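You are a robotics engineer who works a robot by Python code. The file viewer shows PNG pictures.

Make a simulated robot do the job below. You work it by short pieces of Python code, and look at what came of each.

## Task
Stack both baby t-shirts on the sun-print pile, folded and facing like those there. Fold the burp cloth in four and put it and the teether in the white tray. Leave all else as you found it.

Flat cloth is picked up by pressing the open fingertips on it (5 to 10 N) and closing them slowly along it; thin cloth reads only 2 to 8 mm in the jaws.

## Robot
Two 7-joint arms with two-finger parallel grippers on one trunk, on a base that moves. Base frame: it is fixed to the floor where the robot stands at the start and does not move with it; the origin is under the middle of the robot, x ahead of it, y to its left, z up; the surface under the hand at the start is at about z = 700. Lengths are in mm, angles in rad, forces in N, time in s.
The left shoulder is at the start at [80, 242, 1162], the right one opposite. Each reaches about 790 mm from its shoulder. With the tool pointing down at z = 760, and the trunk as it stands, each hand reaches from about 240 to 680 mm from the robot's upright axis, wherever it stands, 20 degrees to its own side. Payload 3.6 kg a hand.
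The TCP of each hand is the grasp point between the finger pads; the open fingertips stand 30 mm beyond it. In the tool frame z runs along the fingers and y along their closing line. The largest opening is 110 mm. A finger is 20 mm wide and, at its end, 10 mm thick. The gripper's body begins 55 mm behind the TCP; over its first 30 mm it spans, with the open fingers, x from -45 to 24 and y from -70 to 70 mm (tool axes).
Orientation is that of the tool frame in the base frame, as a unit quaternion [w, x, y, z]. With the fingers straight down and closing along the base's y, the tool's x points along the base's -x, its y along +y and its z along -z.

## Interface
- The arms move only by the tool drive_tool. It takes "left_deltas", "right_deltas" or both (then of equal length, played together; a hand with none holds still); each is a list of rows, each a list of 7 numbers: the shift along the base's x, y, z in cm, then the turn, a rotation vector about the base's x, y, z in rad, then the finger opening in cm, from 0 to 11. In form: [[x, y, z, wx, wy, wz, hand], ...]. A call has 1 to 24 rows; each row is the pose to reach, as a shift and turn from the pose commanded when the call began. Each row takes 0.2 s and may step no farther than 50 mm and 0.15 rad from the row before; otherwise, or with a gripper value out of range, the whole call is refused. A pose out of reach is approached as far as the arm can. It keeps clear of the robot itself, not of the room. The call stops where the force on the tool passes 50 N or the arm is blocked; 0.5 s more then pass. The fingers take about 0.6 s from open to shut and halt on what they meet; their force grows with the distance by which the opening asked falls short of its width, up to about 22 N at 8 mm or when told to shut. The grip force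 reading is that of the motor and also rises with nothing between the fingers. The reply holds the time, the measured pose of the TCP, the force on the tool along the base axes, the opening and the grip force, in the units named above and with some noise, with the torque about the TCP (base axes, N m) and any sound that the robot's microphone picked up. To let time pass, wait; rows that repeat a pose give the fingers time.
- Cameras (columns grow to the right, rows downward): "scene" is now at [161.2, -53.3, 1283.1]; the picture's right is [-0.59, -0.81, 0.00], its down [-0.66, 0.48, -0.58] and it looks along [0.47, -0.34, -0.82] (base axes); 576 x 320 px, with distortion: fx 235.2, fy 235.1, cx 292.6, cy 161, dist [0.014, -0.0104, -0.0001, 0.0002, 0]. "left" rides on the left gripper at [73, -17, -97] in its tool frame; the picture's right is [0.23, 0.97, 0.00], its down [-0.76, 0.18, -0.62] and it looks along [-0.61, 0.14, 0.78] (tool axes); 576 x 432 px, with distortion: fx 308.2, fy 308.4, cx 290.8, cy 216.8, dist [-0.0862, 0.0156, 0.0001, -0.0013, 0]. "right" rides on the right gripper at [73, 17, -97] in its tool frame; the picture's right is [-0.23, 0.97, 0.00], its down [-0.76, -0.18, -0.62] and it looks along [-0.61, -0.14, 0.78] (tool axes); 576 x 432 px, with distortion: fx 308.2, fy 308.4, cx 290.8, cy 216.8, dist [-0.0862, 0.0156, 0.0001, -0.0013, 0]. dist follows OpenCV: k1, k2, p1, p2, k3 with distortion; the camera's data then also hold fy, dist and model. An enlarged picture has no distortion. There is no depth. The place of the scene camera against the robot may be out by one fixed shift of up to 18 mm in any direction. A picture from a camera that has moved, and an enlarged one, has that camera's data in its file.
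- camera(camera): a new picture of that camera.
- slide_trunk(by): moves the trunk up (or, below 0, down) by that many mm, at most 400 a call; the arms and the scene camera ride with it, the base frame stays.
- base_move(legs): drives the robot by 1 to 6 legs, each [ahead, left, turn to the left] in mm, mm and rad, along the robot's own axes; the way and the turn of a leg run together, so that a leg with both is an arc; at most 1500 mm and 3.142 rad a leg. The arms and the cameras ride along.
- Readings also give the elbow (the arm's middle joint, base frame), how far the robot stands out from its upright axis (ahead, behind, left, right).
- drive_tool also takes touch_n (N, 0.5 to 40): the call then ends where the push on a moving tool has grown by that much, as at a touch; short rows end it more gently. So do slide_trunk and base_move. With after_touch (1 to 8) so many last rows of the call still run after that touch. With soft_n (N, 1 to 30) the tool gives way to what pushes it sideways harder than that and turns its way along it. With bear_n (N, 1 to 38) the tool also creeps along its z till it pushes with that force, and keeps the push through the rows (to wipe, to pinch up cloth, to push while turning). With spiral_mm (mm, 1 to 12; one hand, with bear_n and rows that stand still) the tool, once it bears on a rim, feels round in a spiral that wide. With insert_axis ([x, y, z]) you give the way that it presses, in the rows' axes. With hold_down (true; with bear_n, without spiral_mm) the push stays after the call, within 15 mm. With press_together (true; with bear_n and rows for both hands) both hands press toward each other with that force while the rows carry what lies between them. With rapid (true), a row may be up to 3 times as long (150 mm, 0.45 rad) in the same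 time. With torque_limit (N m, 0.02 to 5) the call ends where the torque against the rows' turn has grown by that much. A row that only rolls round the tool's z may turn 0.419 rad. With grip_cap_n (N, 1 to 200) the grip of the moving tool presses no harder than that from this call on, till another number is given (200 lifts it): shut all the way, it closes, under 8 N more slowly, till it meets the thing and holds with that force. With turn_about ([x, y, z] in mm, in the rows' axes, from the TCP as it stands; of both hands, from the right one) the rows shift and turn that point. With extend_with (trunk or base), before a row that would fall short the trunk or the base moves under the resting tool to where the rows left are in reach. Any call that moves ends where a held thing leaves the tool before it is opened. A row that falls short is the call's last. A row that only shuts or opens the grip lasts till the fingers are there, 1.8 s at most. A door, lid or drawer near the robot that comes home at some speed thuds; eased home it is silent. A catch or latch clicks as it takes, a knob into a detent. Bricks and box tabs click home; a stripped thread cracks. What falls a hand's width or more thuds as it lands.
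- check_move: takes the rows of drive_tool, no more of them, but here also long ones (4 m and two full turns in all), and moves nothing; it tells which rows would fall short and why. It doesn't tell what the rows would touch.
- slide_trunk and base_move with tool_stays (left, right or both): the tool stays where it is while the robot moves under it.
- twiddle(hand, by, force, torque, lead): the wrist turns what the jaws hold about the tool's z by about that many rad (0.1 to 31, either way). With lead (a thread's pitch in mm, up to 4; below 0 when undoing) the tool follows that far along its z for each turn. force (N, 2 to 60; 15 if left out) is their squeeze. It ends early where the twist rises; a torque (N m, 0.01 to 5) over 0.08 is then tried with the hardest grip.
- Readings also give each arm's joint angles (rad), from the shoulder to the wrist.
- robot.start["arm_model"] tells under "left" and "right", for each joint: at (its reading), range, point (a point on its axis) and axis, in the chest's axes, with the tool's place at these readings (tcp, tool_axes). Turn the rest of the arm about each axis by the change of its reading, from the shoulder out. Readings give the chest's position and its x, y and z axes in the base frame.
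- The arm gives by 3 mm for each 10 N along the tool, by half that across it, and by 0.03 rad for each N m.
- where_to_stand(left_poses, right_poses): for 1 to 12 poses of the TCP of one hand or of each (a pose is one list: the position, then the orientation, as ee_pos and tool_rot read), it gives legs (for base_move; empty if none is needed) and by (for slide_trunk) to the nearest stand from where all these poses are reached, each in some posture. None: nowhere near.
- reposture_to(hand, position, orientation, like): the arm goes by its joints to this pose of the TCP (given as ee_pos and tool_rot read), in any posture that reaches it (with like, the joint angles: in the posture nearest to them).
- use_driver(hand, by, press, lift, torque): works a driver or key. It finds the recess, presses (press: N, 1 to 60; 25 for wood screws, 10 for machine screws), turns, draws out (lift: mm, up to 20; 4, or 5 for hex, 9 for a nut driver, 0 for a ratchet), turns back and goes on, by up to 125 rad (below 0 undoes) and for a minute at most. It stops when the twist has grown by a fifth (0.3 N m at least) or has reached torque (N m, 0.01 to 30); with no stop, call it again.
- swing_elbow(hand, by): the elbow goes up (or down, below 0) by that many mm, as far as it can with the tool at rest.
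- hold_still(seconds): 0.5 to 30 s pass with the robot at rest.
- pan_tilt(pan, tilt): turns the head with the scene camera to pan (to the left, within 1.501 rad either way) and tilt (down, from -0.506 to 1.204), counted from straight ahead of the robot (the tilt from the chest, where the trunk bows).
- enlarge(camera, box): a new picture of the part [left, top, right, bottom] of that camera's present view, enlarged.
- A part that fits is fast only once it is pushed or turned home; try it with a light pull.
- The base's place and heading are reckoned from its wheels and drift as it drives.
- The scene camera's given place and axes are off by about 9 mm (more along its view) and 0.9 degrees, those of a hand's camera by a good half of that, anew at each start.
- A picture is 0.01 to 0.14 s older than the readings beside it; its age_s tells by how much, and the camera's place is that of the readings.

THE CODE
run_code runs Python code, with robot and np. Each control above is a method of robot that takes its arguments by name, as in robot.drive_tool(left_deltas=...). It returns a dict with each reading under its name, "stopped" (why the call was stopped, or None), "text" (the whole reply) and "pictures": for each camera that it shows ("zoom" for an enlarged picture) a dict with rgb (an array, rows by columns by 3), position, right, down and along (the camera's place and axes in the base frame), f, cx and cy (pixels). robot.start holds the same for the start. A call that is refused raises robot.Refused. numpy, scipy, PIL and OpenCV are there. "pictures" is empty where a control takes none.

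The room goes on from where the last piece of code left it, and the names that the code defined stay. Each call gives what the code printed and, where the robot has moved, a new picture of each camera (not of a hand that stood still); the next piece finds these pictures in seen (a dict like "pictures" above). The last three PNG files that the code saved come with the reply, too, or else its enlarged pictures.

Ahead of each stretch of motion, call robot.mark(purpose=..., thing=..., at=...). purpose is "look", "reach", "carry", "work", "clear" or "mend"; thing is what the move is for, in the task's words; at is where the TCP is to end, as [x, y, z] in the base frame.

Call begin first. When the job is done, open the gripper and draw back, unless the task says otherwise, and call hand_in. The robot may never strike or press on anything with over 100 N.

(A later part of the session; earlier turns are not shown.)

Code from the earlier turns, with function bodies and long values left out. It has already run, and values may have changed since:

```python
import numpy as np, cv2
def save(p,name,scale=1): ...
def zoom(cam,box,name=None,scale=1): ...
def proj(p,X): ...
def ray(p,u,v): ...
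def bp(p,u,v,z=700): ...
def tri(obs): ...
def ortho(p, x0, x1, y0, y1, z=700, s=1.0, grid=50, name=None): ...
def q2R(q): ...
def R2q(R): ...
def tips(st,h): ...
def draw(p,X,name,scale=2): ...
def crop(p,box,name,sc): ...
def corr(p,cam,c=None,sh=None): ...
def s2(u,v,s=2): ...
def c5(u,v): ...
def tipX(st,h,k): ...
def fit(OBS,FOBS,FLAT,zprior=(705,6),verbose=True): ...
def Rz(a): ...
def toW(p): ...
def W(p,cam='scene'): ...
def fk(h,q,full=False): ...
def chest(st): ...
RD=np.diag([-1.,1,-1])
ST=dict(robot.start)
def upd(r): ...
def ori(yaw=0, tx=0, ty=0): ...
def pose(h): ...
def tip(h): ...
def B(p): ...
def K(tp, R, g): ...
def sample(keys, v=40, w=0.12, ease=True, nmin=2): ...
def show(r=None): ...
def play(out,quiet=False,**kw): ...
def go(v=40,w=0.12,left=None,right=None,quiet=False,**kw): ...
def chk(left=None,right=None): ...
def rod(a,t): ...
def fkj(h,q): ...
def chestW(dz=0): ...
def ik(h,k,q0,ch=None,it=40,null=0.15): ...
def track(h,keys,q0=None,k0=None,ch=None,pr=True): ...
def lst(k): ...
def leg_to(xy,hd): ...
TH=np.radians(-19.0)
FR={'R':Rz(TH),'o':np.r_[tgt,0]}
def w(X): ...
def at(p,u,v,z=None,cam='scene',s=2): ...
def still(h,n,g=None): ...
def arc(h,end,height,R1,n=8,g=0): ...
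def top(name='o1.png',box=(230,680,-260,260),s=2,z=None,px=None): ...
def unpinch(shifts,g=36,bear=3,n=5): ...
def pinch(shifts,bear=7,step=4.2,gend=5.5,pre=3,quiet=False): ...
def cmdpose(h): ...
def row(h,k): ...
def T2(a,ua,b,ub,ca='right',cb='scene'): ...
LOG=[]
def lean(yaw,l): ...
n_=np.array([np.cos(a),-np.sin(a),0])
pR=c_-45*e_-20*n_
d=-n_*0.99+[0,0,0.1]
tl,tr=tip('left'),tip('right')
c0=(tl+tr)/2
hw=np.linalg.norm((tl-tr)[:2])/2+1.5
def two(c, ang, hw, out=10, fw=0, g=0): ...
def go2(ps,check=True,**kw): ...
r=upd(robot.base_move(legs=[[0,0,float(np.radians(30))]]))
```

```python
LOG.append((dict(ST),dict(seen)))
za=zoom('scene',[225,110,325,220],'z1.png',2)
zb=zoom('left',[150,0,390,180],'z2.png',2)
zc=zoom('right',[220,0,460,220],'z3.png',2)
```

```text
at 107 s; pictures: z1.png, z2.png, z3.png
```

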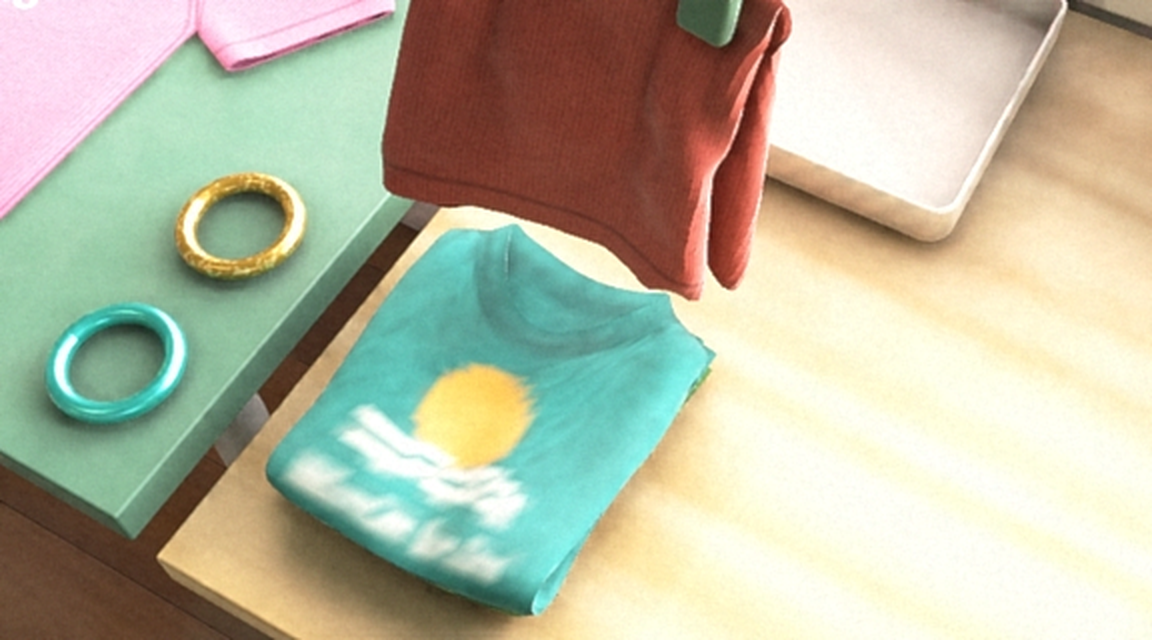

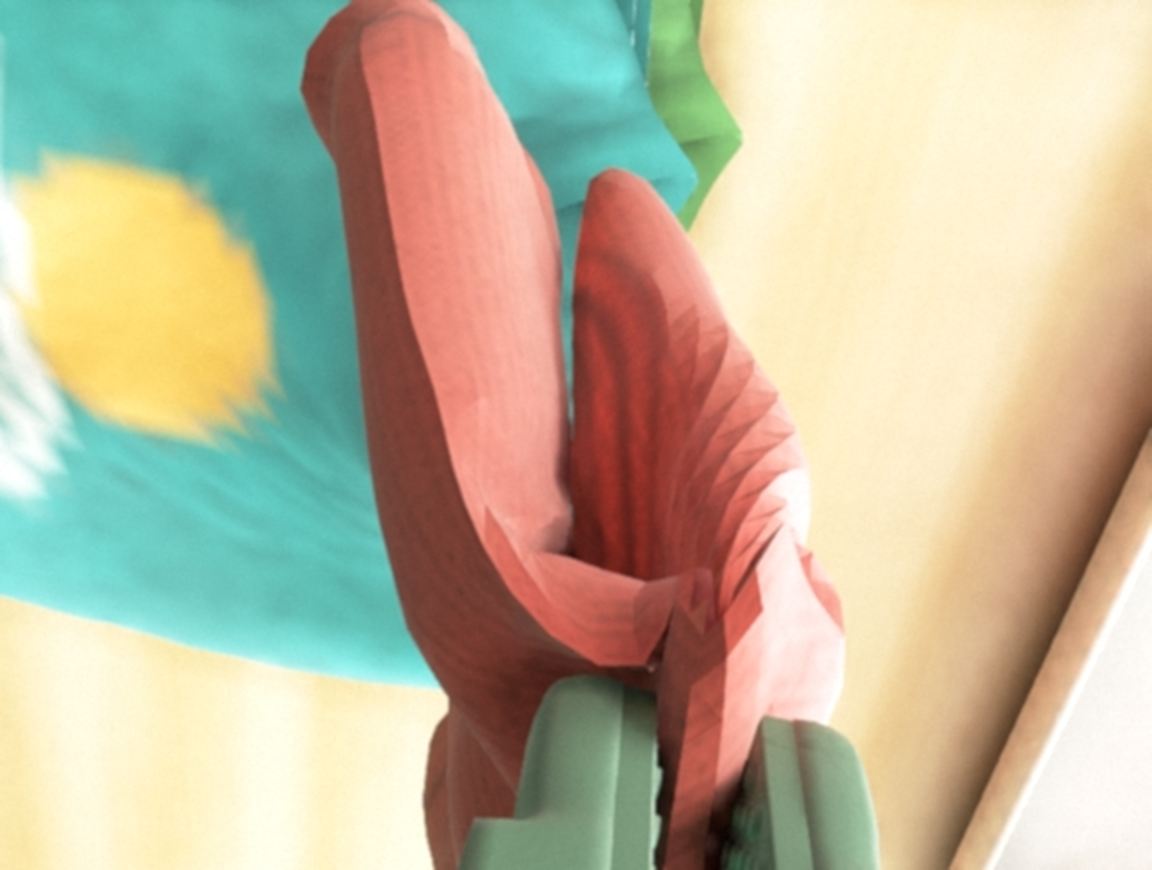

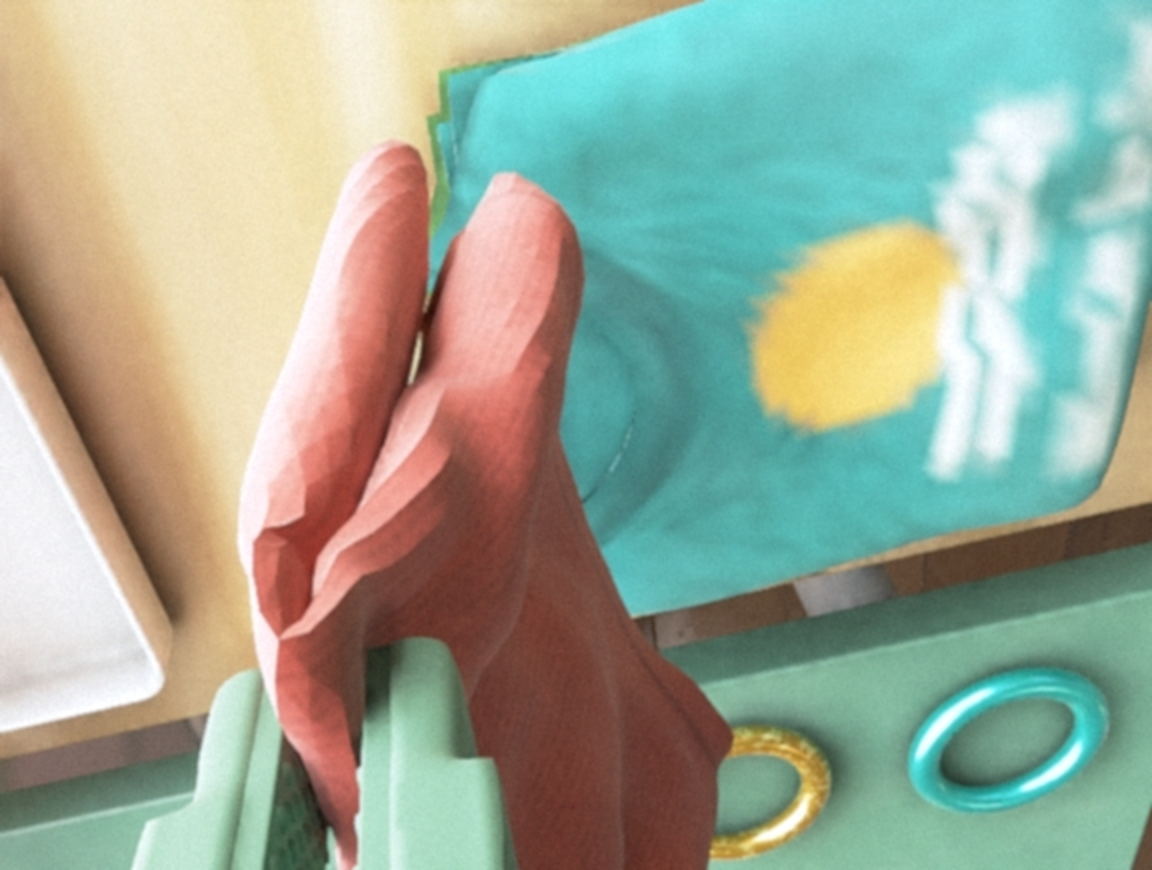

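```python
print('hemL',T2(zb,(303,80),za,(388,192),'left'),T2(zc,(731,745),za,(388,192),'right'))
print('hemR',T2(zc,(510,175),za,(697,298),'right'));print('colR',T2(zc,(398,142),za,(735,289),'right'))
print('pile collarL',T2(zb,(695,175),za,(516,224),'left'),'pile corner',T2(zc,(450,73),za,(716,354),'right'))
for n,uv in(('collarL',(516,224)),('collarR',(667,294)),('shL',(446,231)),('shR',(716,354)),('nearL',(268,478)),('nearR',(540,613))): print(n,at(za,*uv,724))
```

```text
hemL (array([413.3, 367.1, 808.2]), [0.9, 0.9]) (array([406.3, 360.4, 818.3]), [0.9, 0.9])
hemR (array([438.6, 227.7, 794.7]), [1.4, 1.4])
colR (array([457.1, 219.7, 784.7]), [2.4, 2.4])
pile collarL (array([467.9, 345.5, 734.8]), [0.3, 0.3]) pile corner (array([445.1, 221.9, 745.3]), [2.7, 2.7])
collarL [474.4 350.7 724. ]
collarR [474.9 262.4 724. ]
shL [453.2 379.2 724. ]
shR [456.4 224.8 724. ]
nearL [299.3 369.7 724. ]
nearR [306.  228.5 724. ]
at 107 s; pictures: none, as the robot has not moved
```

```python
robot.mark(purpose="carry",thing="red baby t-shirt, lay it on the sun-print pile",at=B([312,300,767]))
yc=300
r=go2([two([520,yc,890],0,hw,10,-20),two([505,yc,850],0,hw,10,-28),two([462,yc,820],0,hw,10,-32),two([415,yc,792],0,hw,10,-35)],v=22)
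zz=top(box=(230,700,100,520))
```

```text
left tip [414.8 349.3 792.6] z [ 0.57 -0.17 -0.8 ] gap 7.6 grip 17.1 F [ 0.2 -0.7 -0.2] q [ 0.84  0.66 -1.03  1.83  1.13 -1.19 -0.79]
right tip [414.4 251.  792. ] z [ 0.57  0.16 -0.8 ] gap 7.6 grip 11.9 F [0.5 0.2 0.8] q [ 1.45  0.04 -1.91  1.69  1.26 -1.9   1.4 ]
t 109.5 stopped None
["left joints allow a turn about the tool's z of: [3.491, -4.363]", "right joints allow a turn about the tool's z of: [2.618, -4.538]"]
at 109 s; pictures: scene, right, left, o1.png
```

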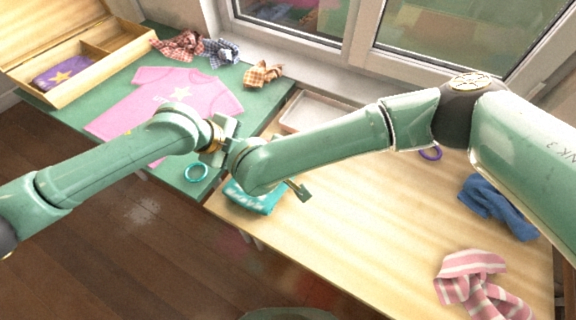

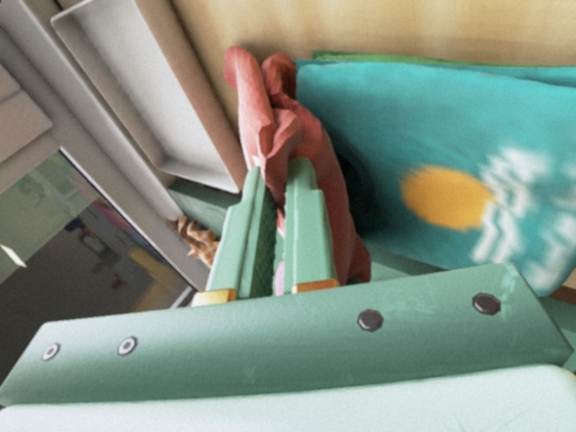

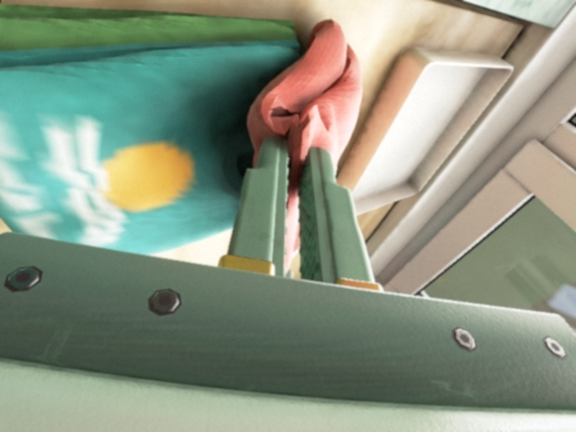

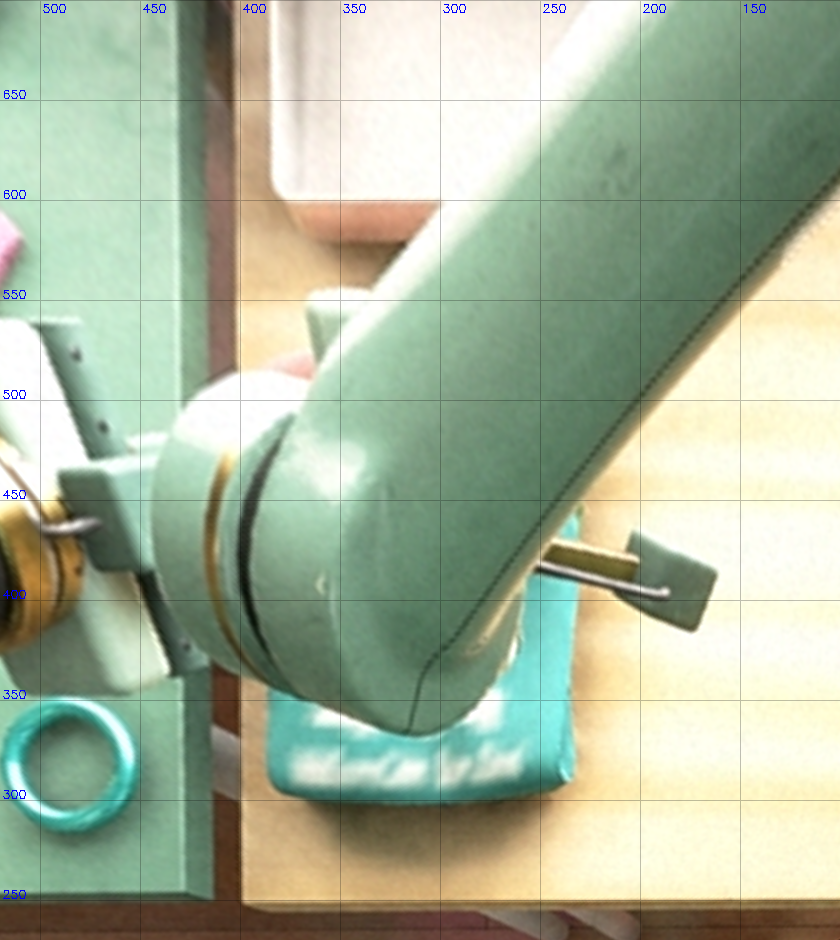

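```python
r=go2([two([365,yc,765],0,hw,10,-36),two([326,yc,748],0,hw,10,-38)],v=16)
zoom('left',[150,0,450,225],'z1.png',2);zoom('right',[150,0,450,225],'z2.png',2);
```

```text
left tip [327.2 349.1 751.3] z [ 0.62 -0.16 -0.77] gap 8.4 grip 18.4 F [ 2.8 -0.8  7.1] q [ 0.56  0.88 -1.    2.03  0.85 -0.94 -0.79]
right tip [326.5 250.4 748.7] z [ 0.62  0.16 -0.77] gap 8.0 grip 12.8 F [1.3 0.2 3.4] q [ 1.31 -0.17 -2.03  1.62  1.28 -2.09  1.68]
t 111.6 stopped None
["left joints allow a turn about the tool's z of: [3.665, -4.538]", "right joints allow a turn about the tool's z of: [2.269, -4.712]"]
at 112 s; pictures: scene, right, left, z1.png, z2.png
```

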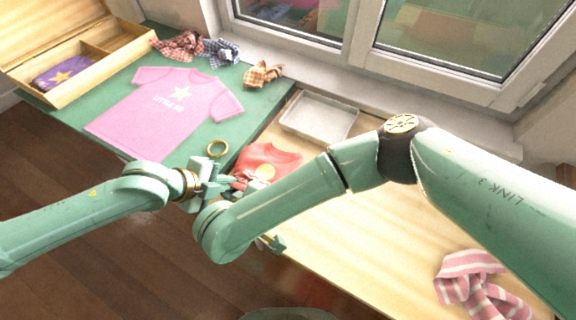

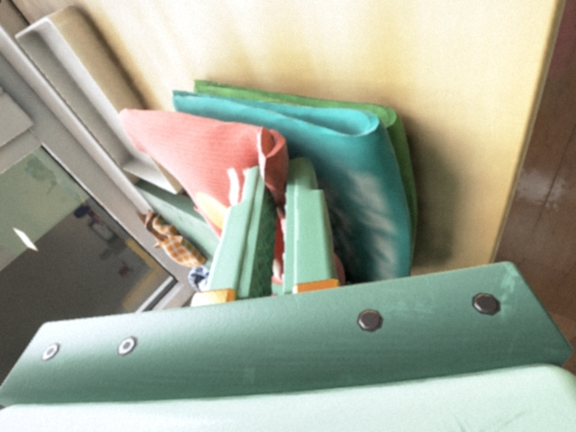

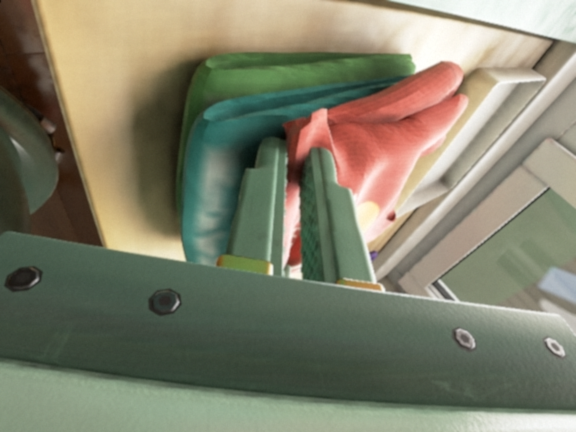

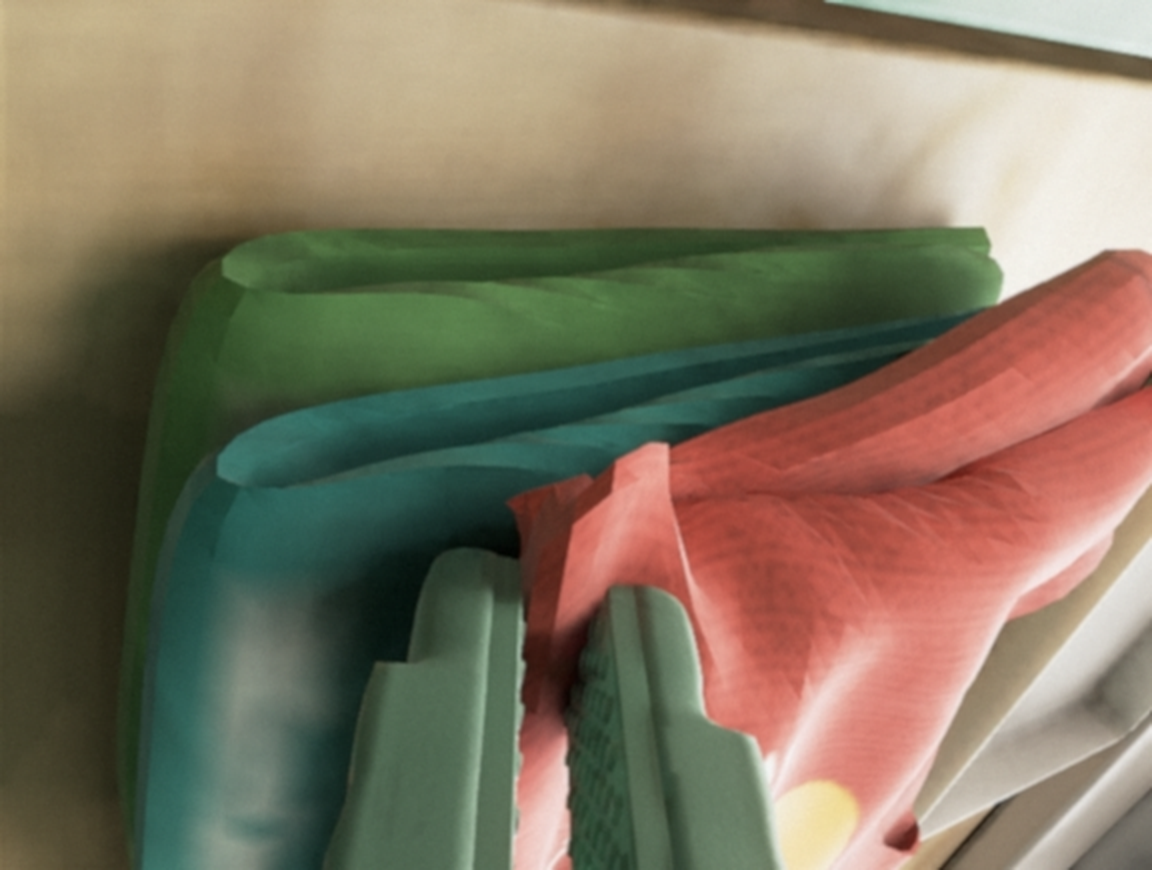

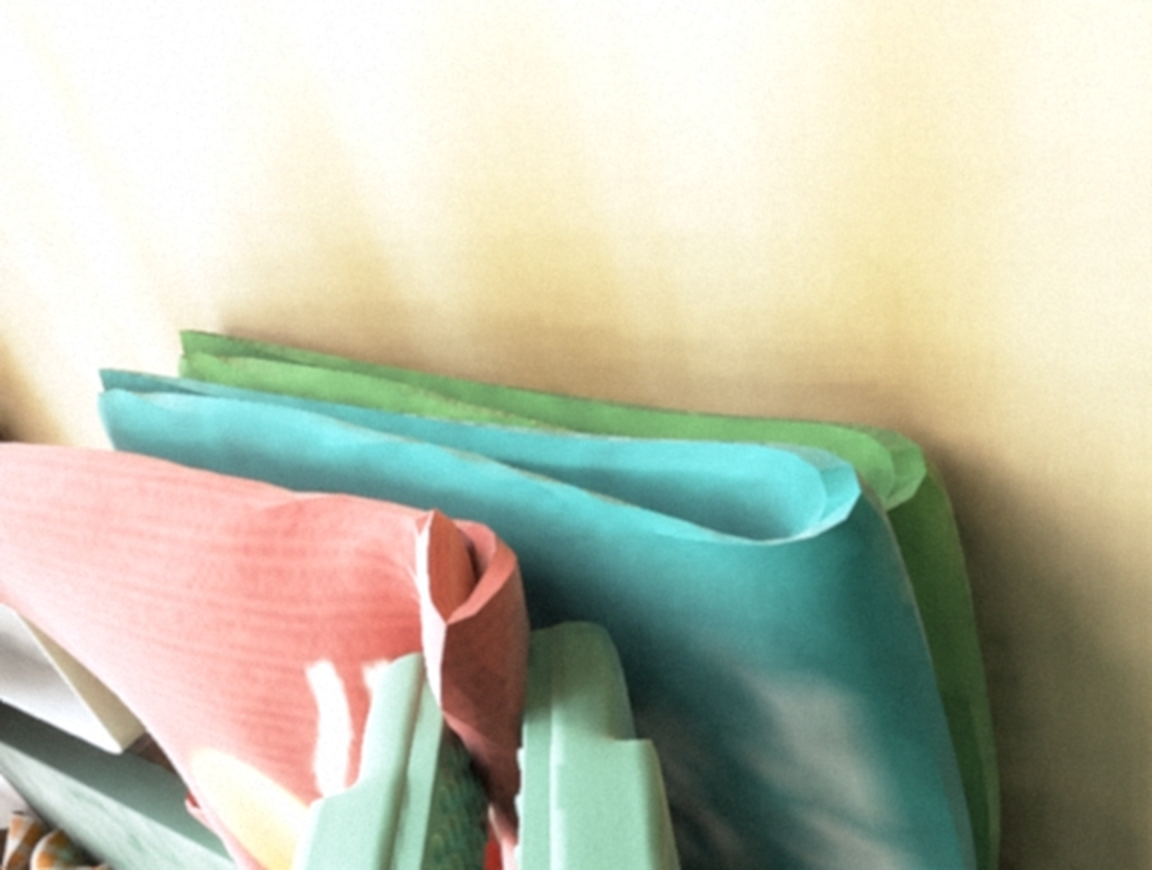

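```python
r=go2([two([322,yc,756],0,hw,10,-38),two([313,yc,756],0,hw,10,-38)],v=8,quiet=True)
zz=zoom('scene',[215,125,325,215],'z1.png',2)
robot.mark(purpose="clear",thing="red baby t-shirt",at=B([262,300,800]))
r=go2([two([304,yc,760],0,hw,10,-34,22),two([280,yc,760],0,hw,10,-26,24),two([268,yc,785],0,hw,10,-15,30)],v=12,w=0.1)
```

```text
left tip [268.  349.2 782.9] z [ 0.25 -0.17 -0.95] gap 28.8 grip 0.0 F [-0.2 -0.1 -0.1] q [ 0.83  0.92 -1.1   2.14  1.44 -1.52 -0.57]
right tip [268.4 250.5 784. ] z [ 0.26  0.17 -0.95] gap 29.6 grip 0.0 F [ 0.4 -0.4  0.5] q [ 1.33 -0.06 -1.8   1.8   1.44 -1.91  1.51]
t 115.2 stopped None
["left joints allow a turn about the tool's z of: [2.443, -3.491]", "right joints allow a turn about the tool's z of: [1.92, -4.538]"]
at 115 s; pictures: scene, right, left, z1.png
```

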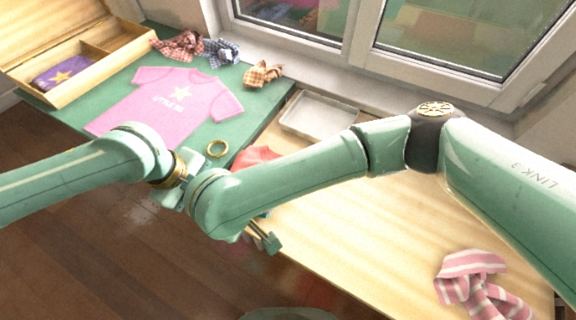

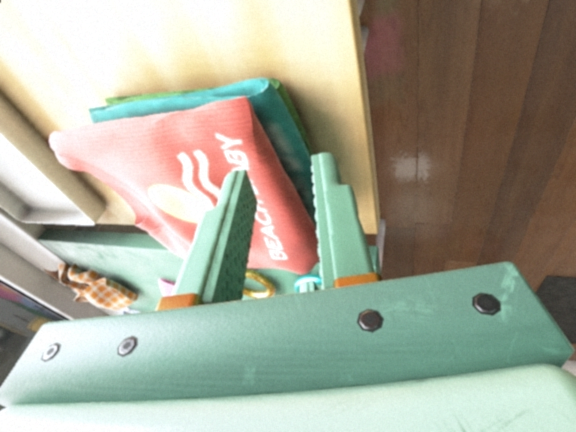

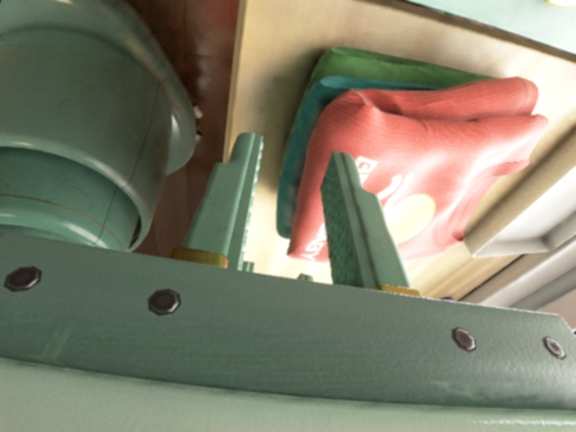

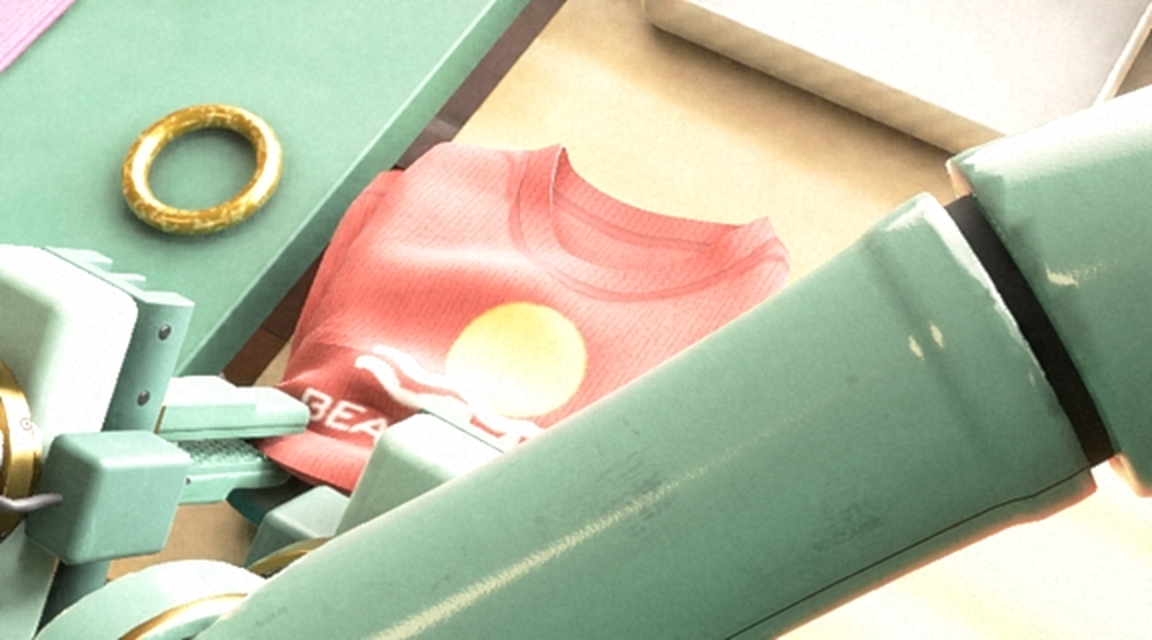

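```python
def rob():
    x,y,h=ST['robot x, y, heading'];return w(np.array([x,y,0.])),np.degrees(h-TH)
def RK(tp,R,g):
    o,h=rob();Q=Rz(np.radians(h));return K(o+Q@np.array(tp,float),Q@R,g)
print(rob())
robot.mark(purpose="reach",thing="blue baby t-shirt",at=B(RK([470,-170,850],RD,40)[0]))
Lk=[RK([420,190,830],ori(-125,-10,-10),36),RK([480,200,860],ori(-110,-5,-10),40)]
Rk=[RK([390,20,835],ori(70,8,-5),36),RK([450,-180,850],ori(90,5,-5),40)]
r=chk(Lk,Rk)
if 'every row' in r['text']: r=go(v=45,w=0.13,left=Lk,right=Rk)
zz=top(box=(230,700,100,520),z=750);za=zoom('scene',[210,130,320,225],'z1.png',2)
```

```text
(array([ 2.196, -1.327,  0.   ]), np.float64(30.058085446024894))
every row is in reach
left tip [318.1 412.  860.3] z [ 0.2   0.01 -0.98] gap 38.8 grip 0.1 F [-0.1 -0.3  0. ] q [ 1.16  0.84 -1.14  2.01  1.71 -1.87 -0.27]
right tip [481.5  68.  850.6] z [ 0.02  0.12 -0.99] gap 39.6 grip 0.0 F [ 0.  -0.1  0.2] q [ 1.39  0.84 -1.46  2.03  1.78 -1.71  0.13]
t 117.8 stopped None
["left joints allow a turn about the tool's z of: [2.793, -3.316]", "right joints allow a turn about the tool's z of: [2.793, -3.142]"]
at 118 s; pictures: scene, right, left, o1.png, z1.png
```

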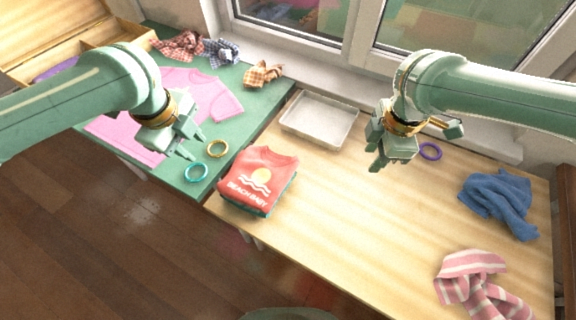

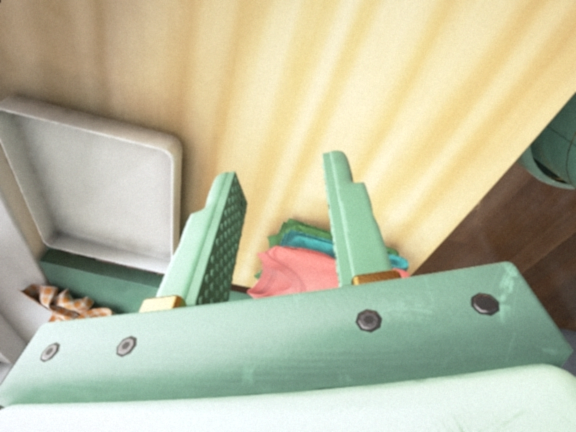

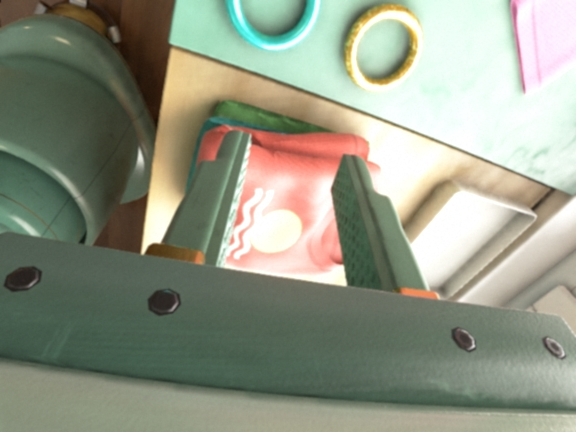

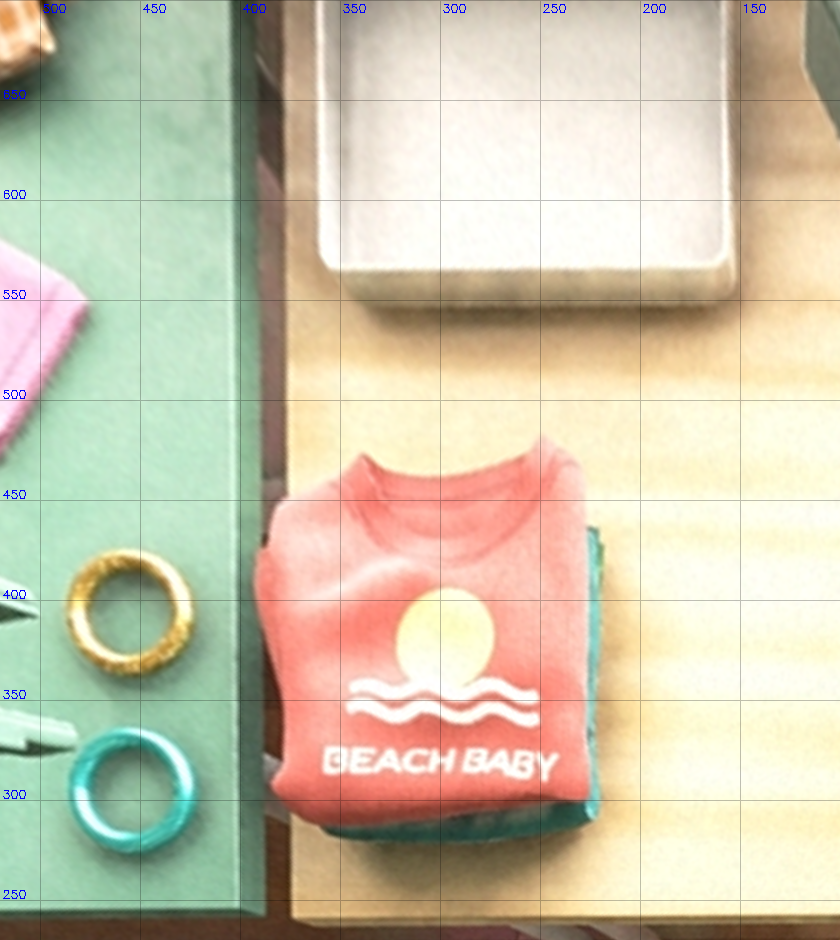

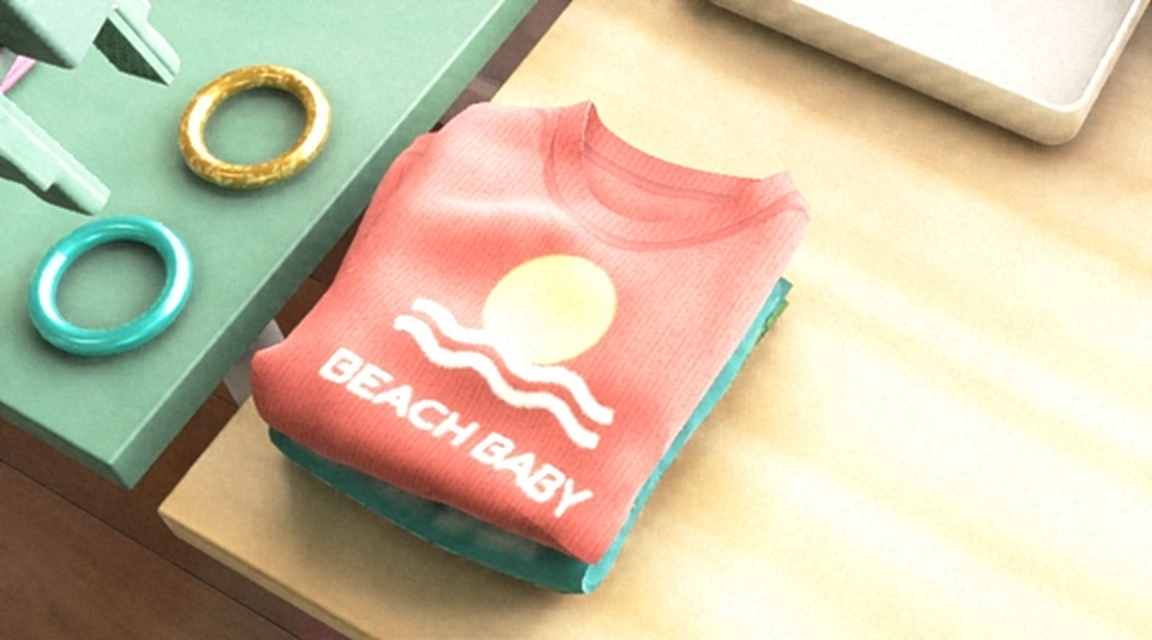

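```python
def base_to(x,y,hd,**kw):
    t=FR['R']@np.array([x,y,0.])+FR['o'];lg=leg_to(t[:2],TH+np.radians(hd));print(np.round(lg,2))
    r=upd(robot.base_move(legs=[lg],**kw));show(r);print(rob());return r
robot.mark(purpose="reach",thing="blue baby t-shirt, hem corners",at=B([420,-430,880]))
r=base_to(90,-65,-27)
zb3=zoom('scene',[235,115,345,195],'z1.png',2)
zz=top(box=(480,820,-460,-60),z=720,s=2.5)
```

```text
[ 89.74 -68.8   -1.  ]
left tip [607.9 -96.7 860.3] z [ 0.12 -0.16 -0.98] gap 38.8 grip 0.1 F [-0.3 -0.2 -0.2] q [ 1.16  0.84 -1.14  2.01  1.71 -1.87 -0.27]
right tip [ 414.2 -423.5  850.2] z [ 0.11  0.05 -0.99] gap 39.6 grip 0.1 F [-0.2 -0.2  0.3] q [ 1.39  0.84 -1.46  2.03  1.78 -1.71  0.14]
t 121.0 stopped None
(array([ 89.358, -62.799,   0.   ]), np.float64(-26.492848933387364))
at 121 s; pictures: scene, right, left, z1.png, o1.png
```

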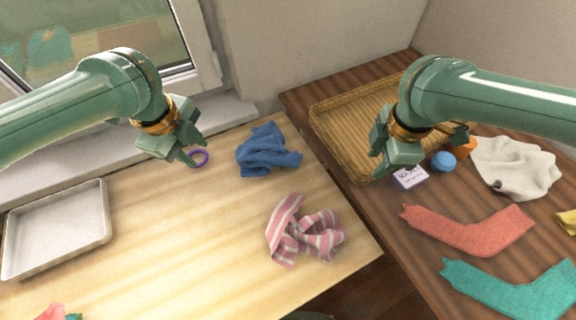

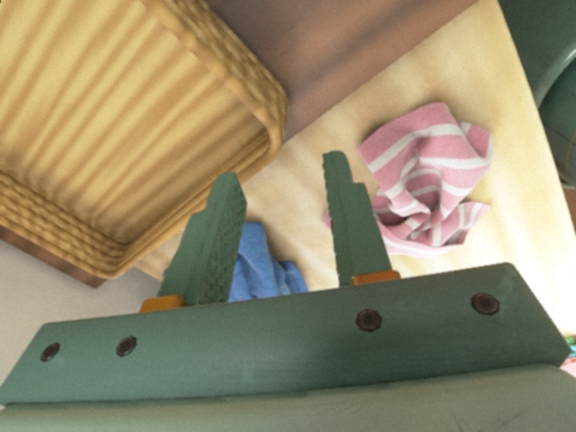

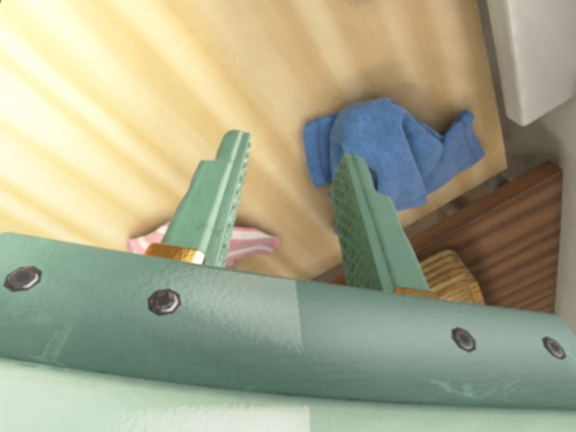

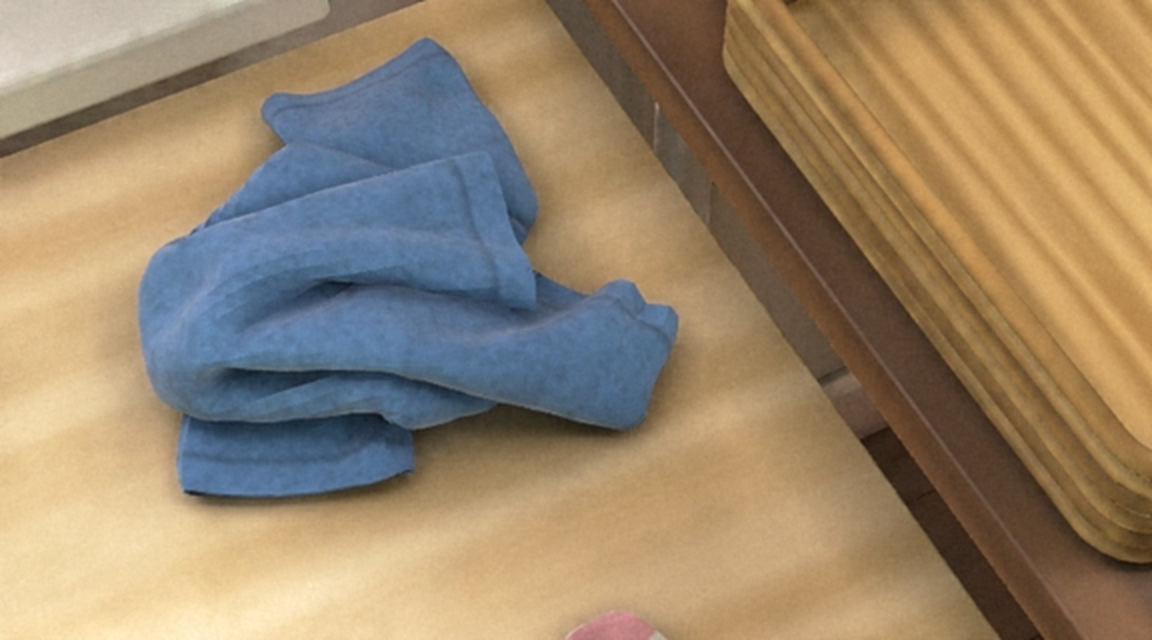

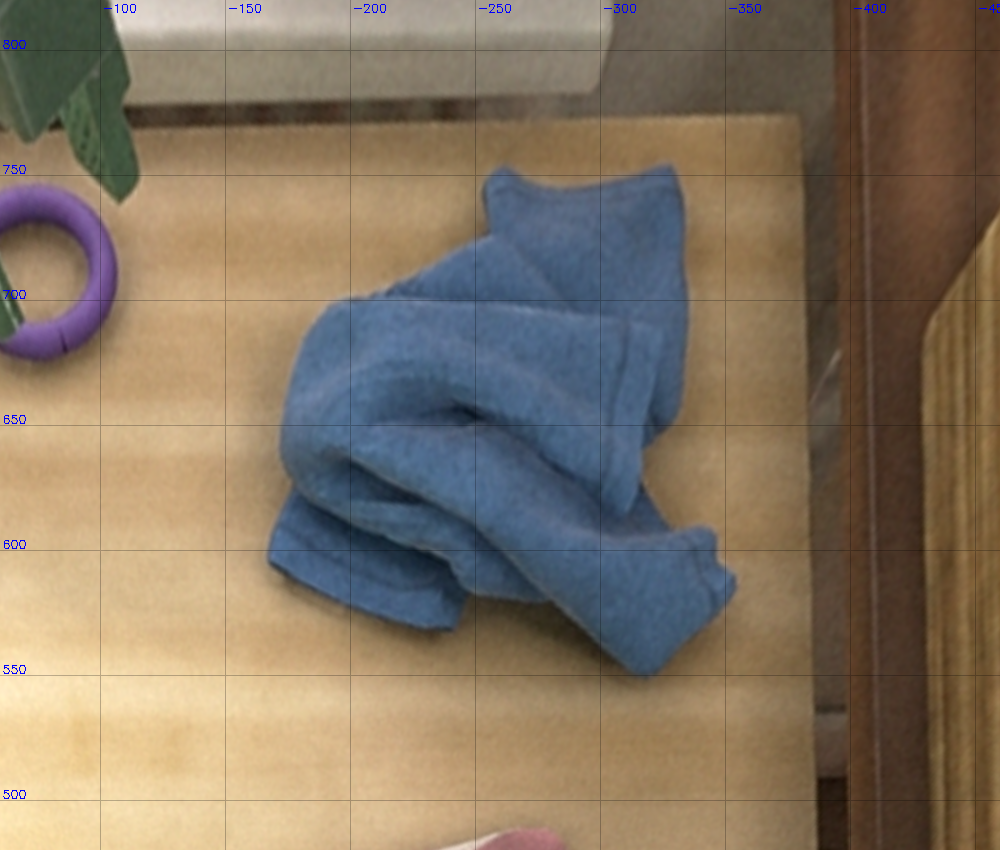

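```python
LOG.append((dict(ST),dict(seen)))
zb4=zoom('scene',[225,122,321,175],'z1.png',2)
zl4=zoom('left',[290,85,490,235],'z2.png',2)
zr4=zoom('right',[215,205,315,305],'z3.png',2)
```

```text
at 121 s; pictures: z1.png, z2.png, z3.png
```

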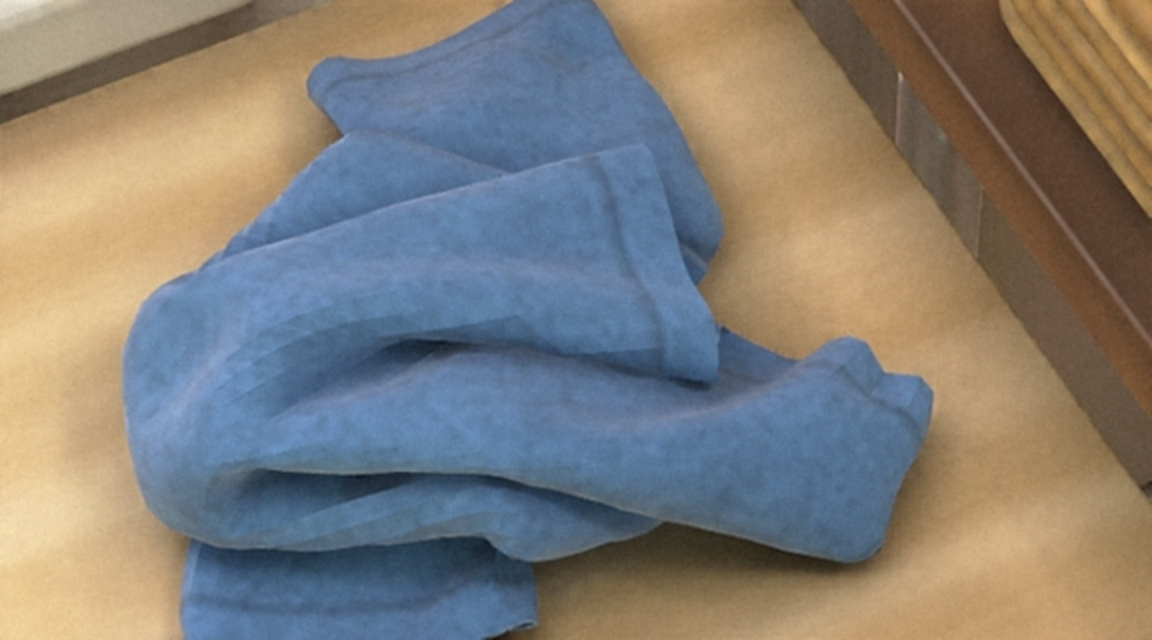

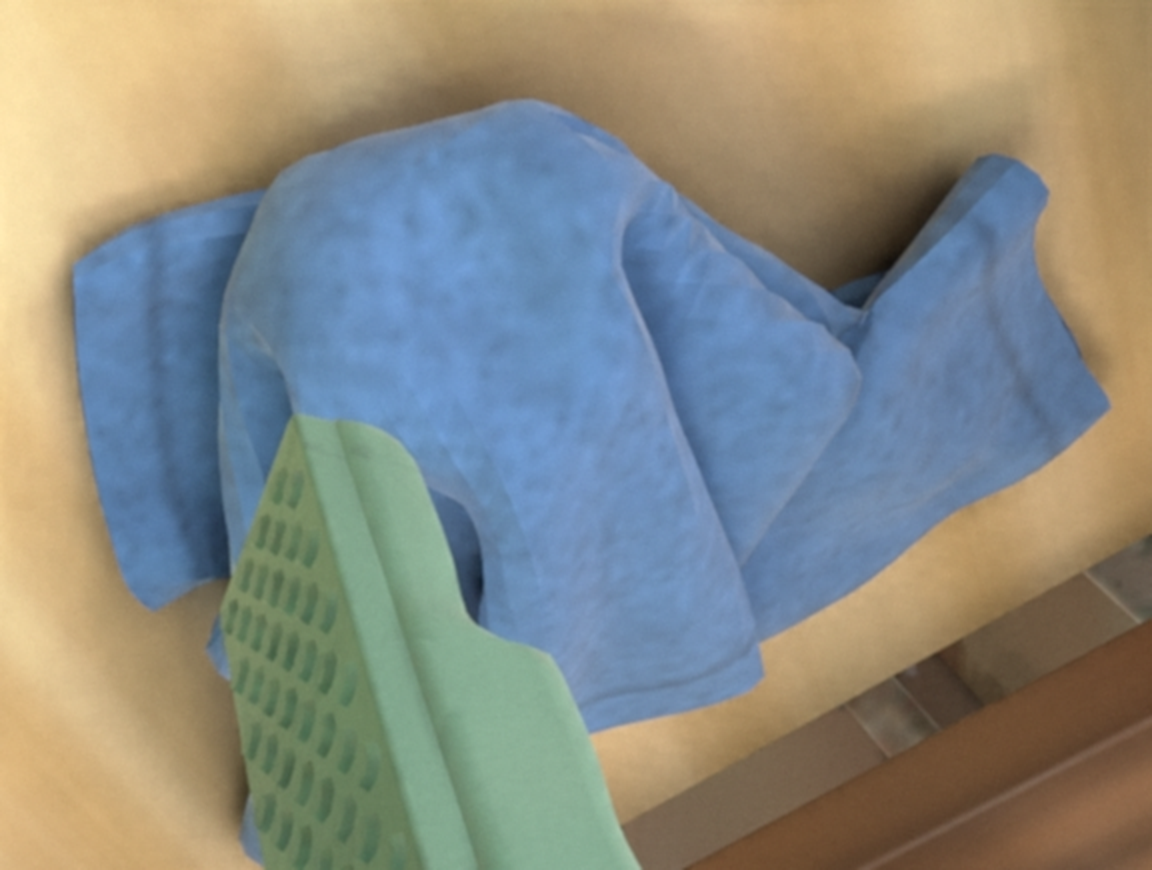

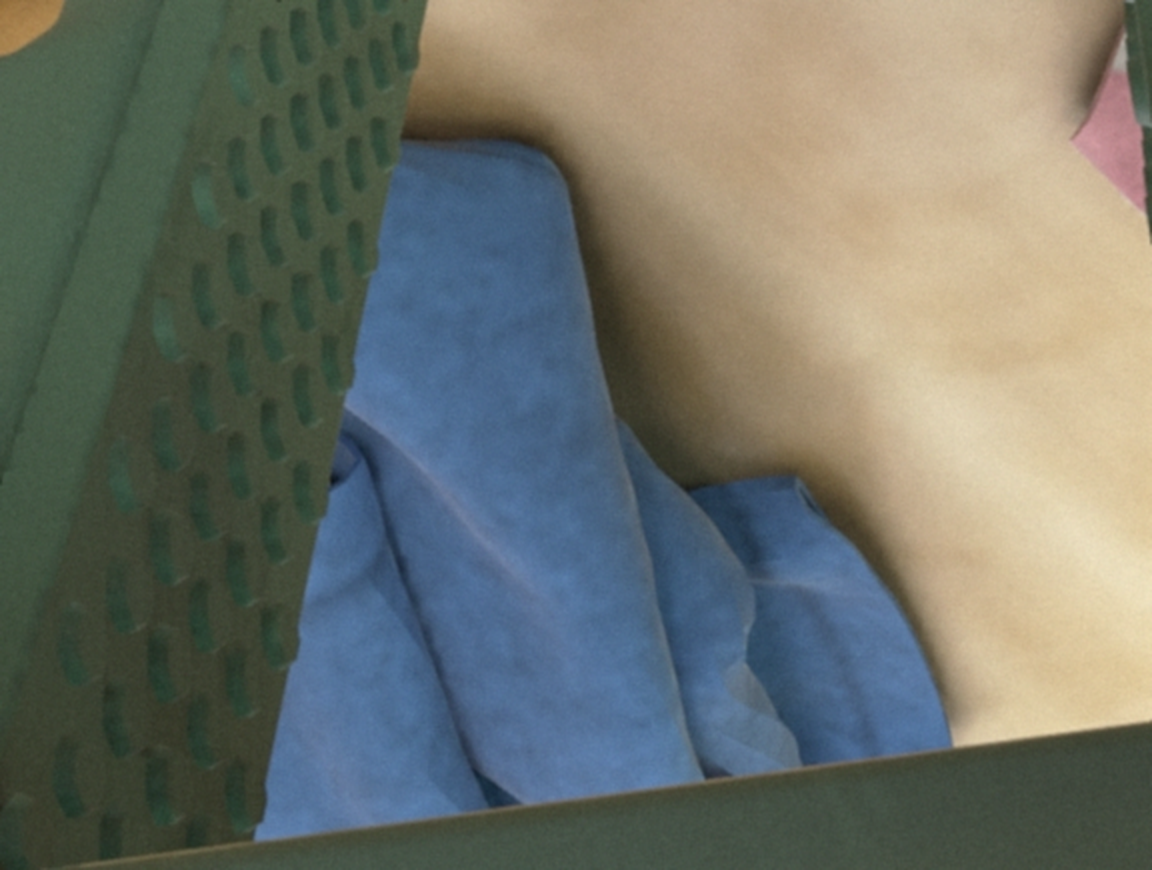

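```python
print('A',T2(zl4,(762,680),zb4,(646,146),'left'))
print('far cuff',T2(zl4,(1110,406),zb3,(430,39),'left'));print('near cuff',T2(zl4,(152,609),zb4,(537,626),'left'),T2(zr4,(798,476),zb4,(537,626),'right'))
print('near cuff2',T2(zl4,(73,266),zb3,(185,492),'left'))
print('fold tip',T2(zl4,(858,365),zb4,(350,132),'left'))
print('B bend',T2(zr4,(550,158),zb4,(868,558),'right'))
for n,uv in(('A',(646,146)),('hem mid',(716,380)),('h2',(850,338)),('h3',(930,385)),('bend',(868,558))):
    print(n,[at(zb4,*uv,z) for z in(705,720,735)])
```

```text
A (array([ 677.7, -321.3,  732.6]), [0.8, 0.8])
far cuff (array([ 769.7, -335.8,  701.8]), [1.0, 1.0])
near cuff (array([ 580.1, -245.7,  697.9]), [0.8, 0.8]) (array([ 568.1, -241.8,  719.7]), [1.2, 1.2])
near cuff2 (array([ 607.5, -168.6,  700.3]), [0.5, 0.5])
fold tip (array([ 713.2, -255.1,  735.1]), [0.4, 0.4])
B bend (array([ 548.5, -318. ,  722.6]), [1.0, 1.0])
A [array([ 698.7, -329.6,  705. ]), array([ 686.8, -324.8,  720. ]), array([ 674.9, -320.1,  735. ])]
hem mid [array([ 621.1, -313. ,  705. ]), array([ 611.2, -308.7,  720. ]), array([ 601.4, -304.4,  735. ])]
h2 [array([ 617.6, -349.2,  705. ]), array([ 607.9, -343.9,  720. ]), array([ 598.1, -338.7,  735. ])]
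h3 [array([ 595.6, -360.5,  705. ]), array([ 586.4, -354.9,  720. ]), array([ 577.2, -349.4,  735. ])]
bend [array([ 557., -323.,  705.]), array([ 548.8, -318.4,  720. ]), array([ 540.6, -313.8,  735. ])]
at 121 s; pictures: none, as the robot has not moved
```

```python
sc=robot.camera(camera='scene')['pictures']['scene'];rc=robot.camera(camera='right')['pictures']['right'];lc=robot.camera(camera='left')['pictures']['left']
def T1(a,ua,b,ub,ca='right',cb='scene'):
    X,e=tri([(W(a,ca),*ua),(W(b,cb),*ub)]);return X.round(1),e
print('basket near-left',T1(rc,(278,135),sc,(361,172)));print('basket far-left',T1(rc,(112,272),sc,(310,109)))
print('sideboard far corner',T1(lc,(548,161),sc,(279,92),'left'));print('sill corner',T1(lc,(524,125),sc,(260,112),'left'))
print('table corner',T1(lc,(507,168),sc,(283,112),'left'))
save(sc,'z1.png',2);save(rc,'z2.png',2)
```

```text
basket near-left (array([ 424.7, -423.8,  802.1]), [1.8, 1.8])
basket far-left (array([ 658.4, -412.8,  806.6]), [4.0, 4.0])
sideboard far corner (array([ 850.9, -402.9,  718.9]), [10.0, 10.0])
sill corner (array([ 810.6, -311.4,  714.4]), [2.2, 2.2])
table corner (array([ 796.7, -390.2,  693.3]), [3.1, 3.1])
at 121 s; pictures: z1.png, z2.png
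```

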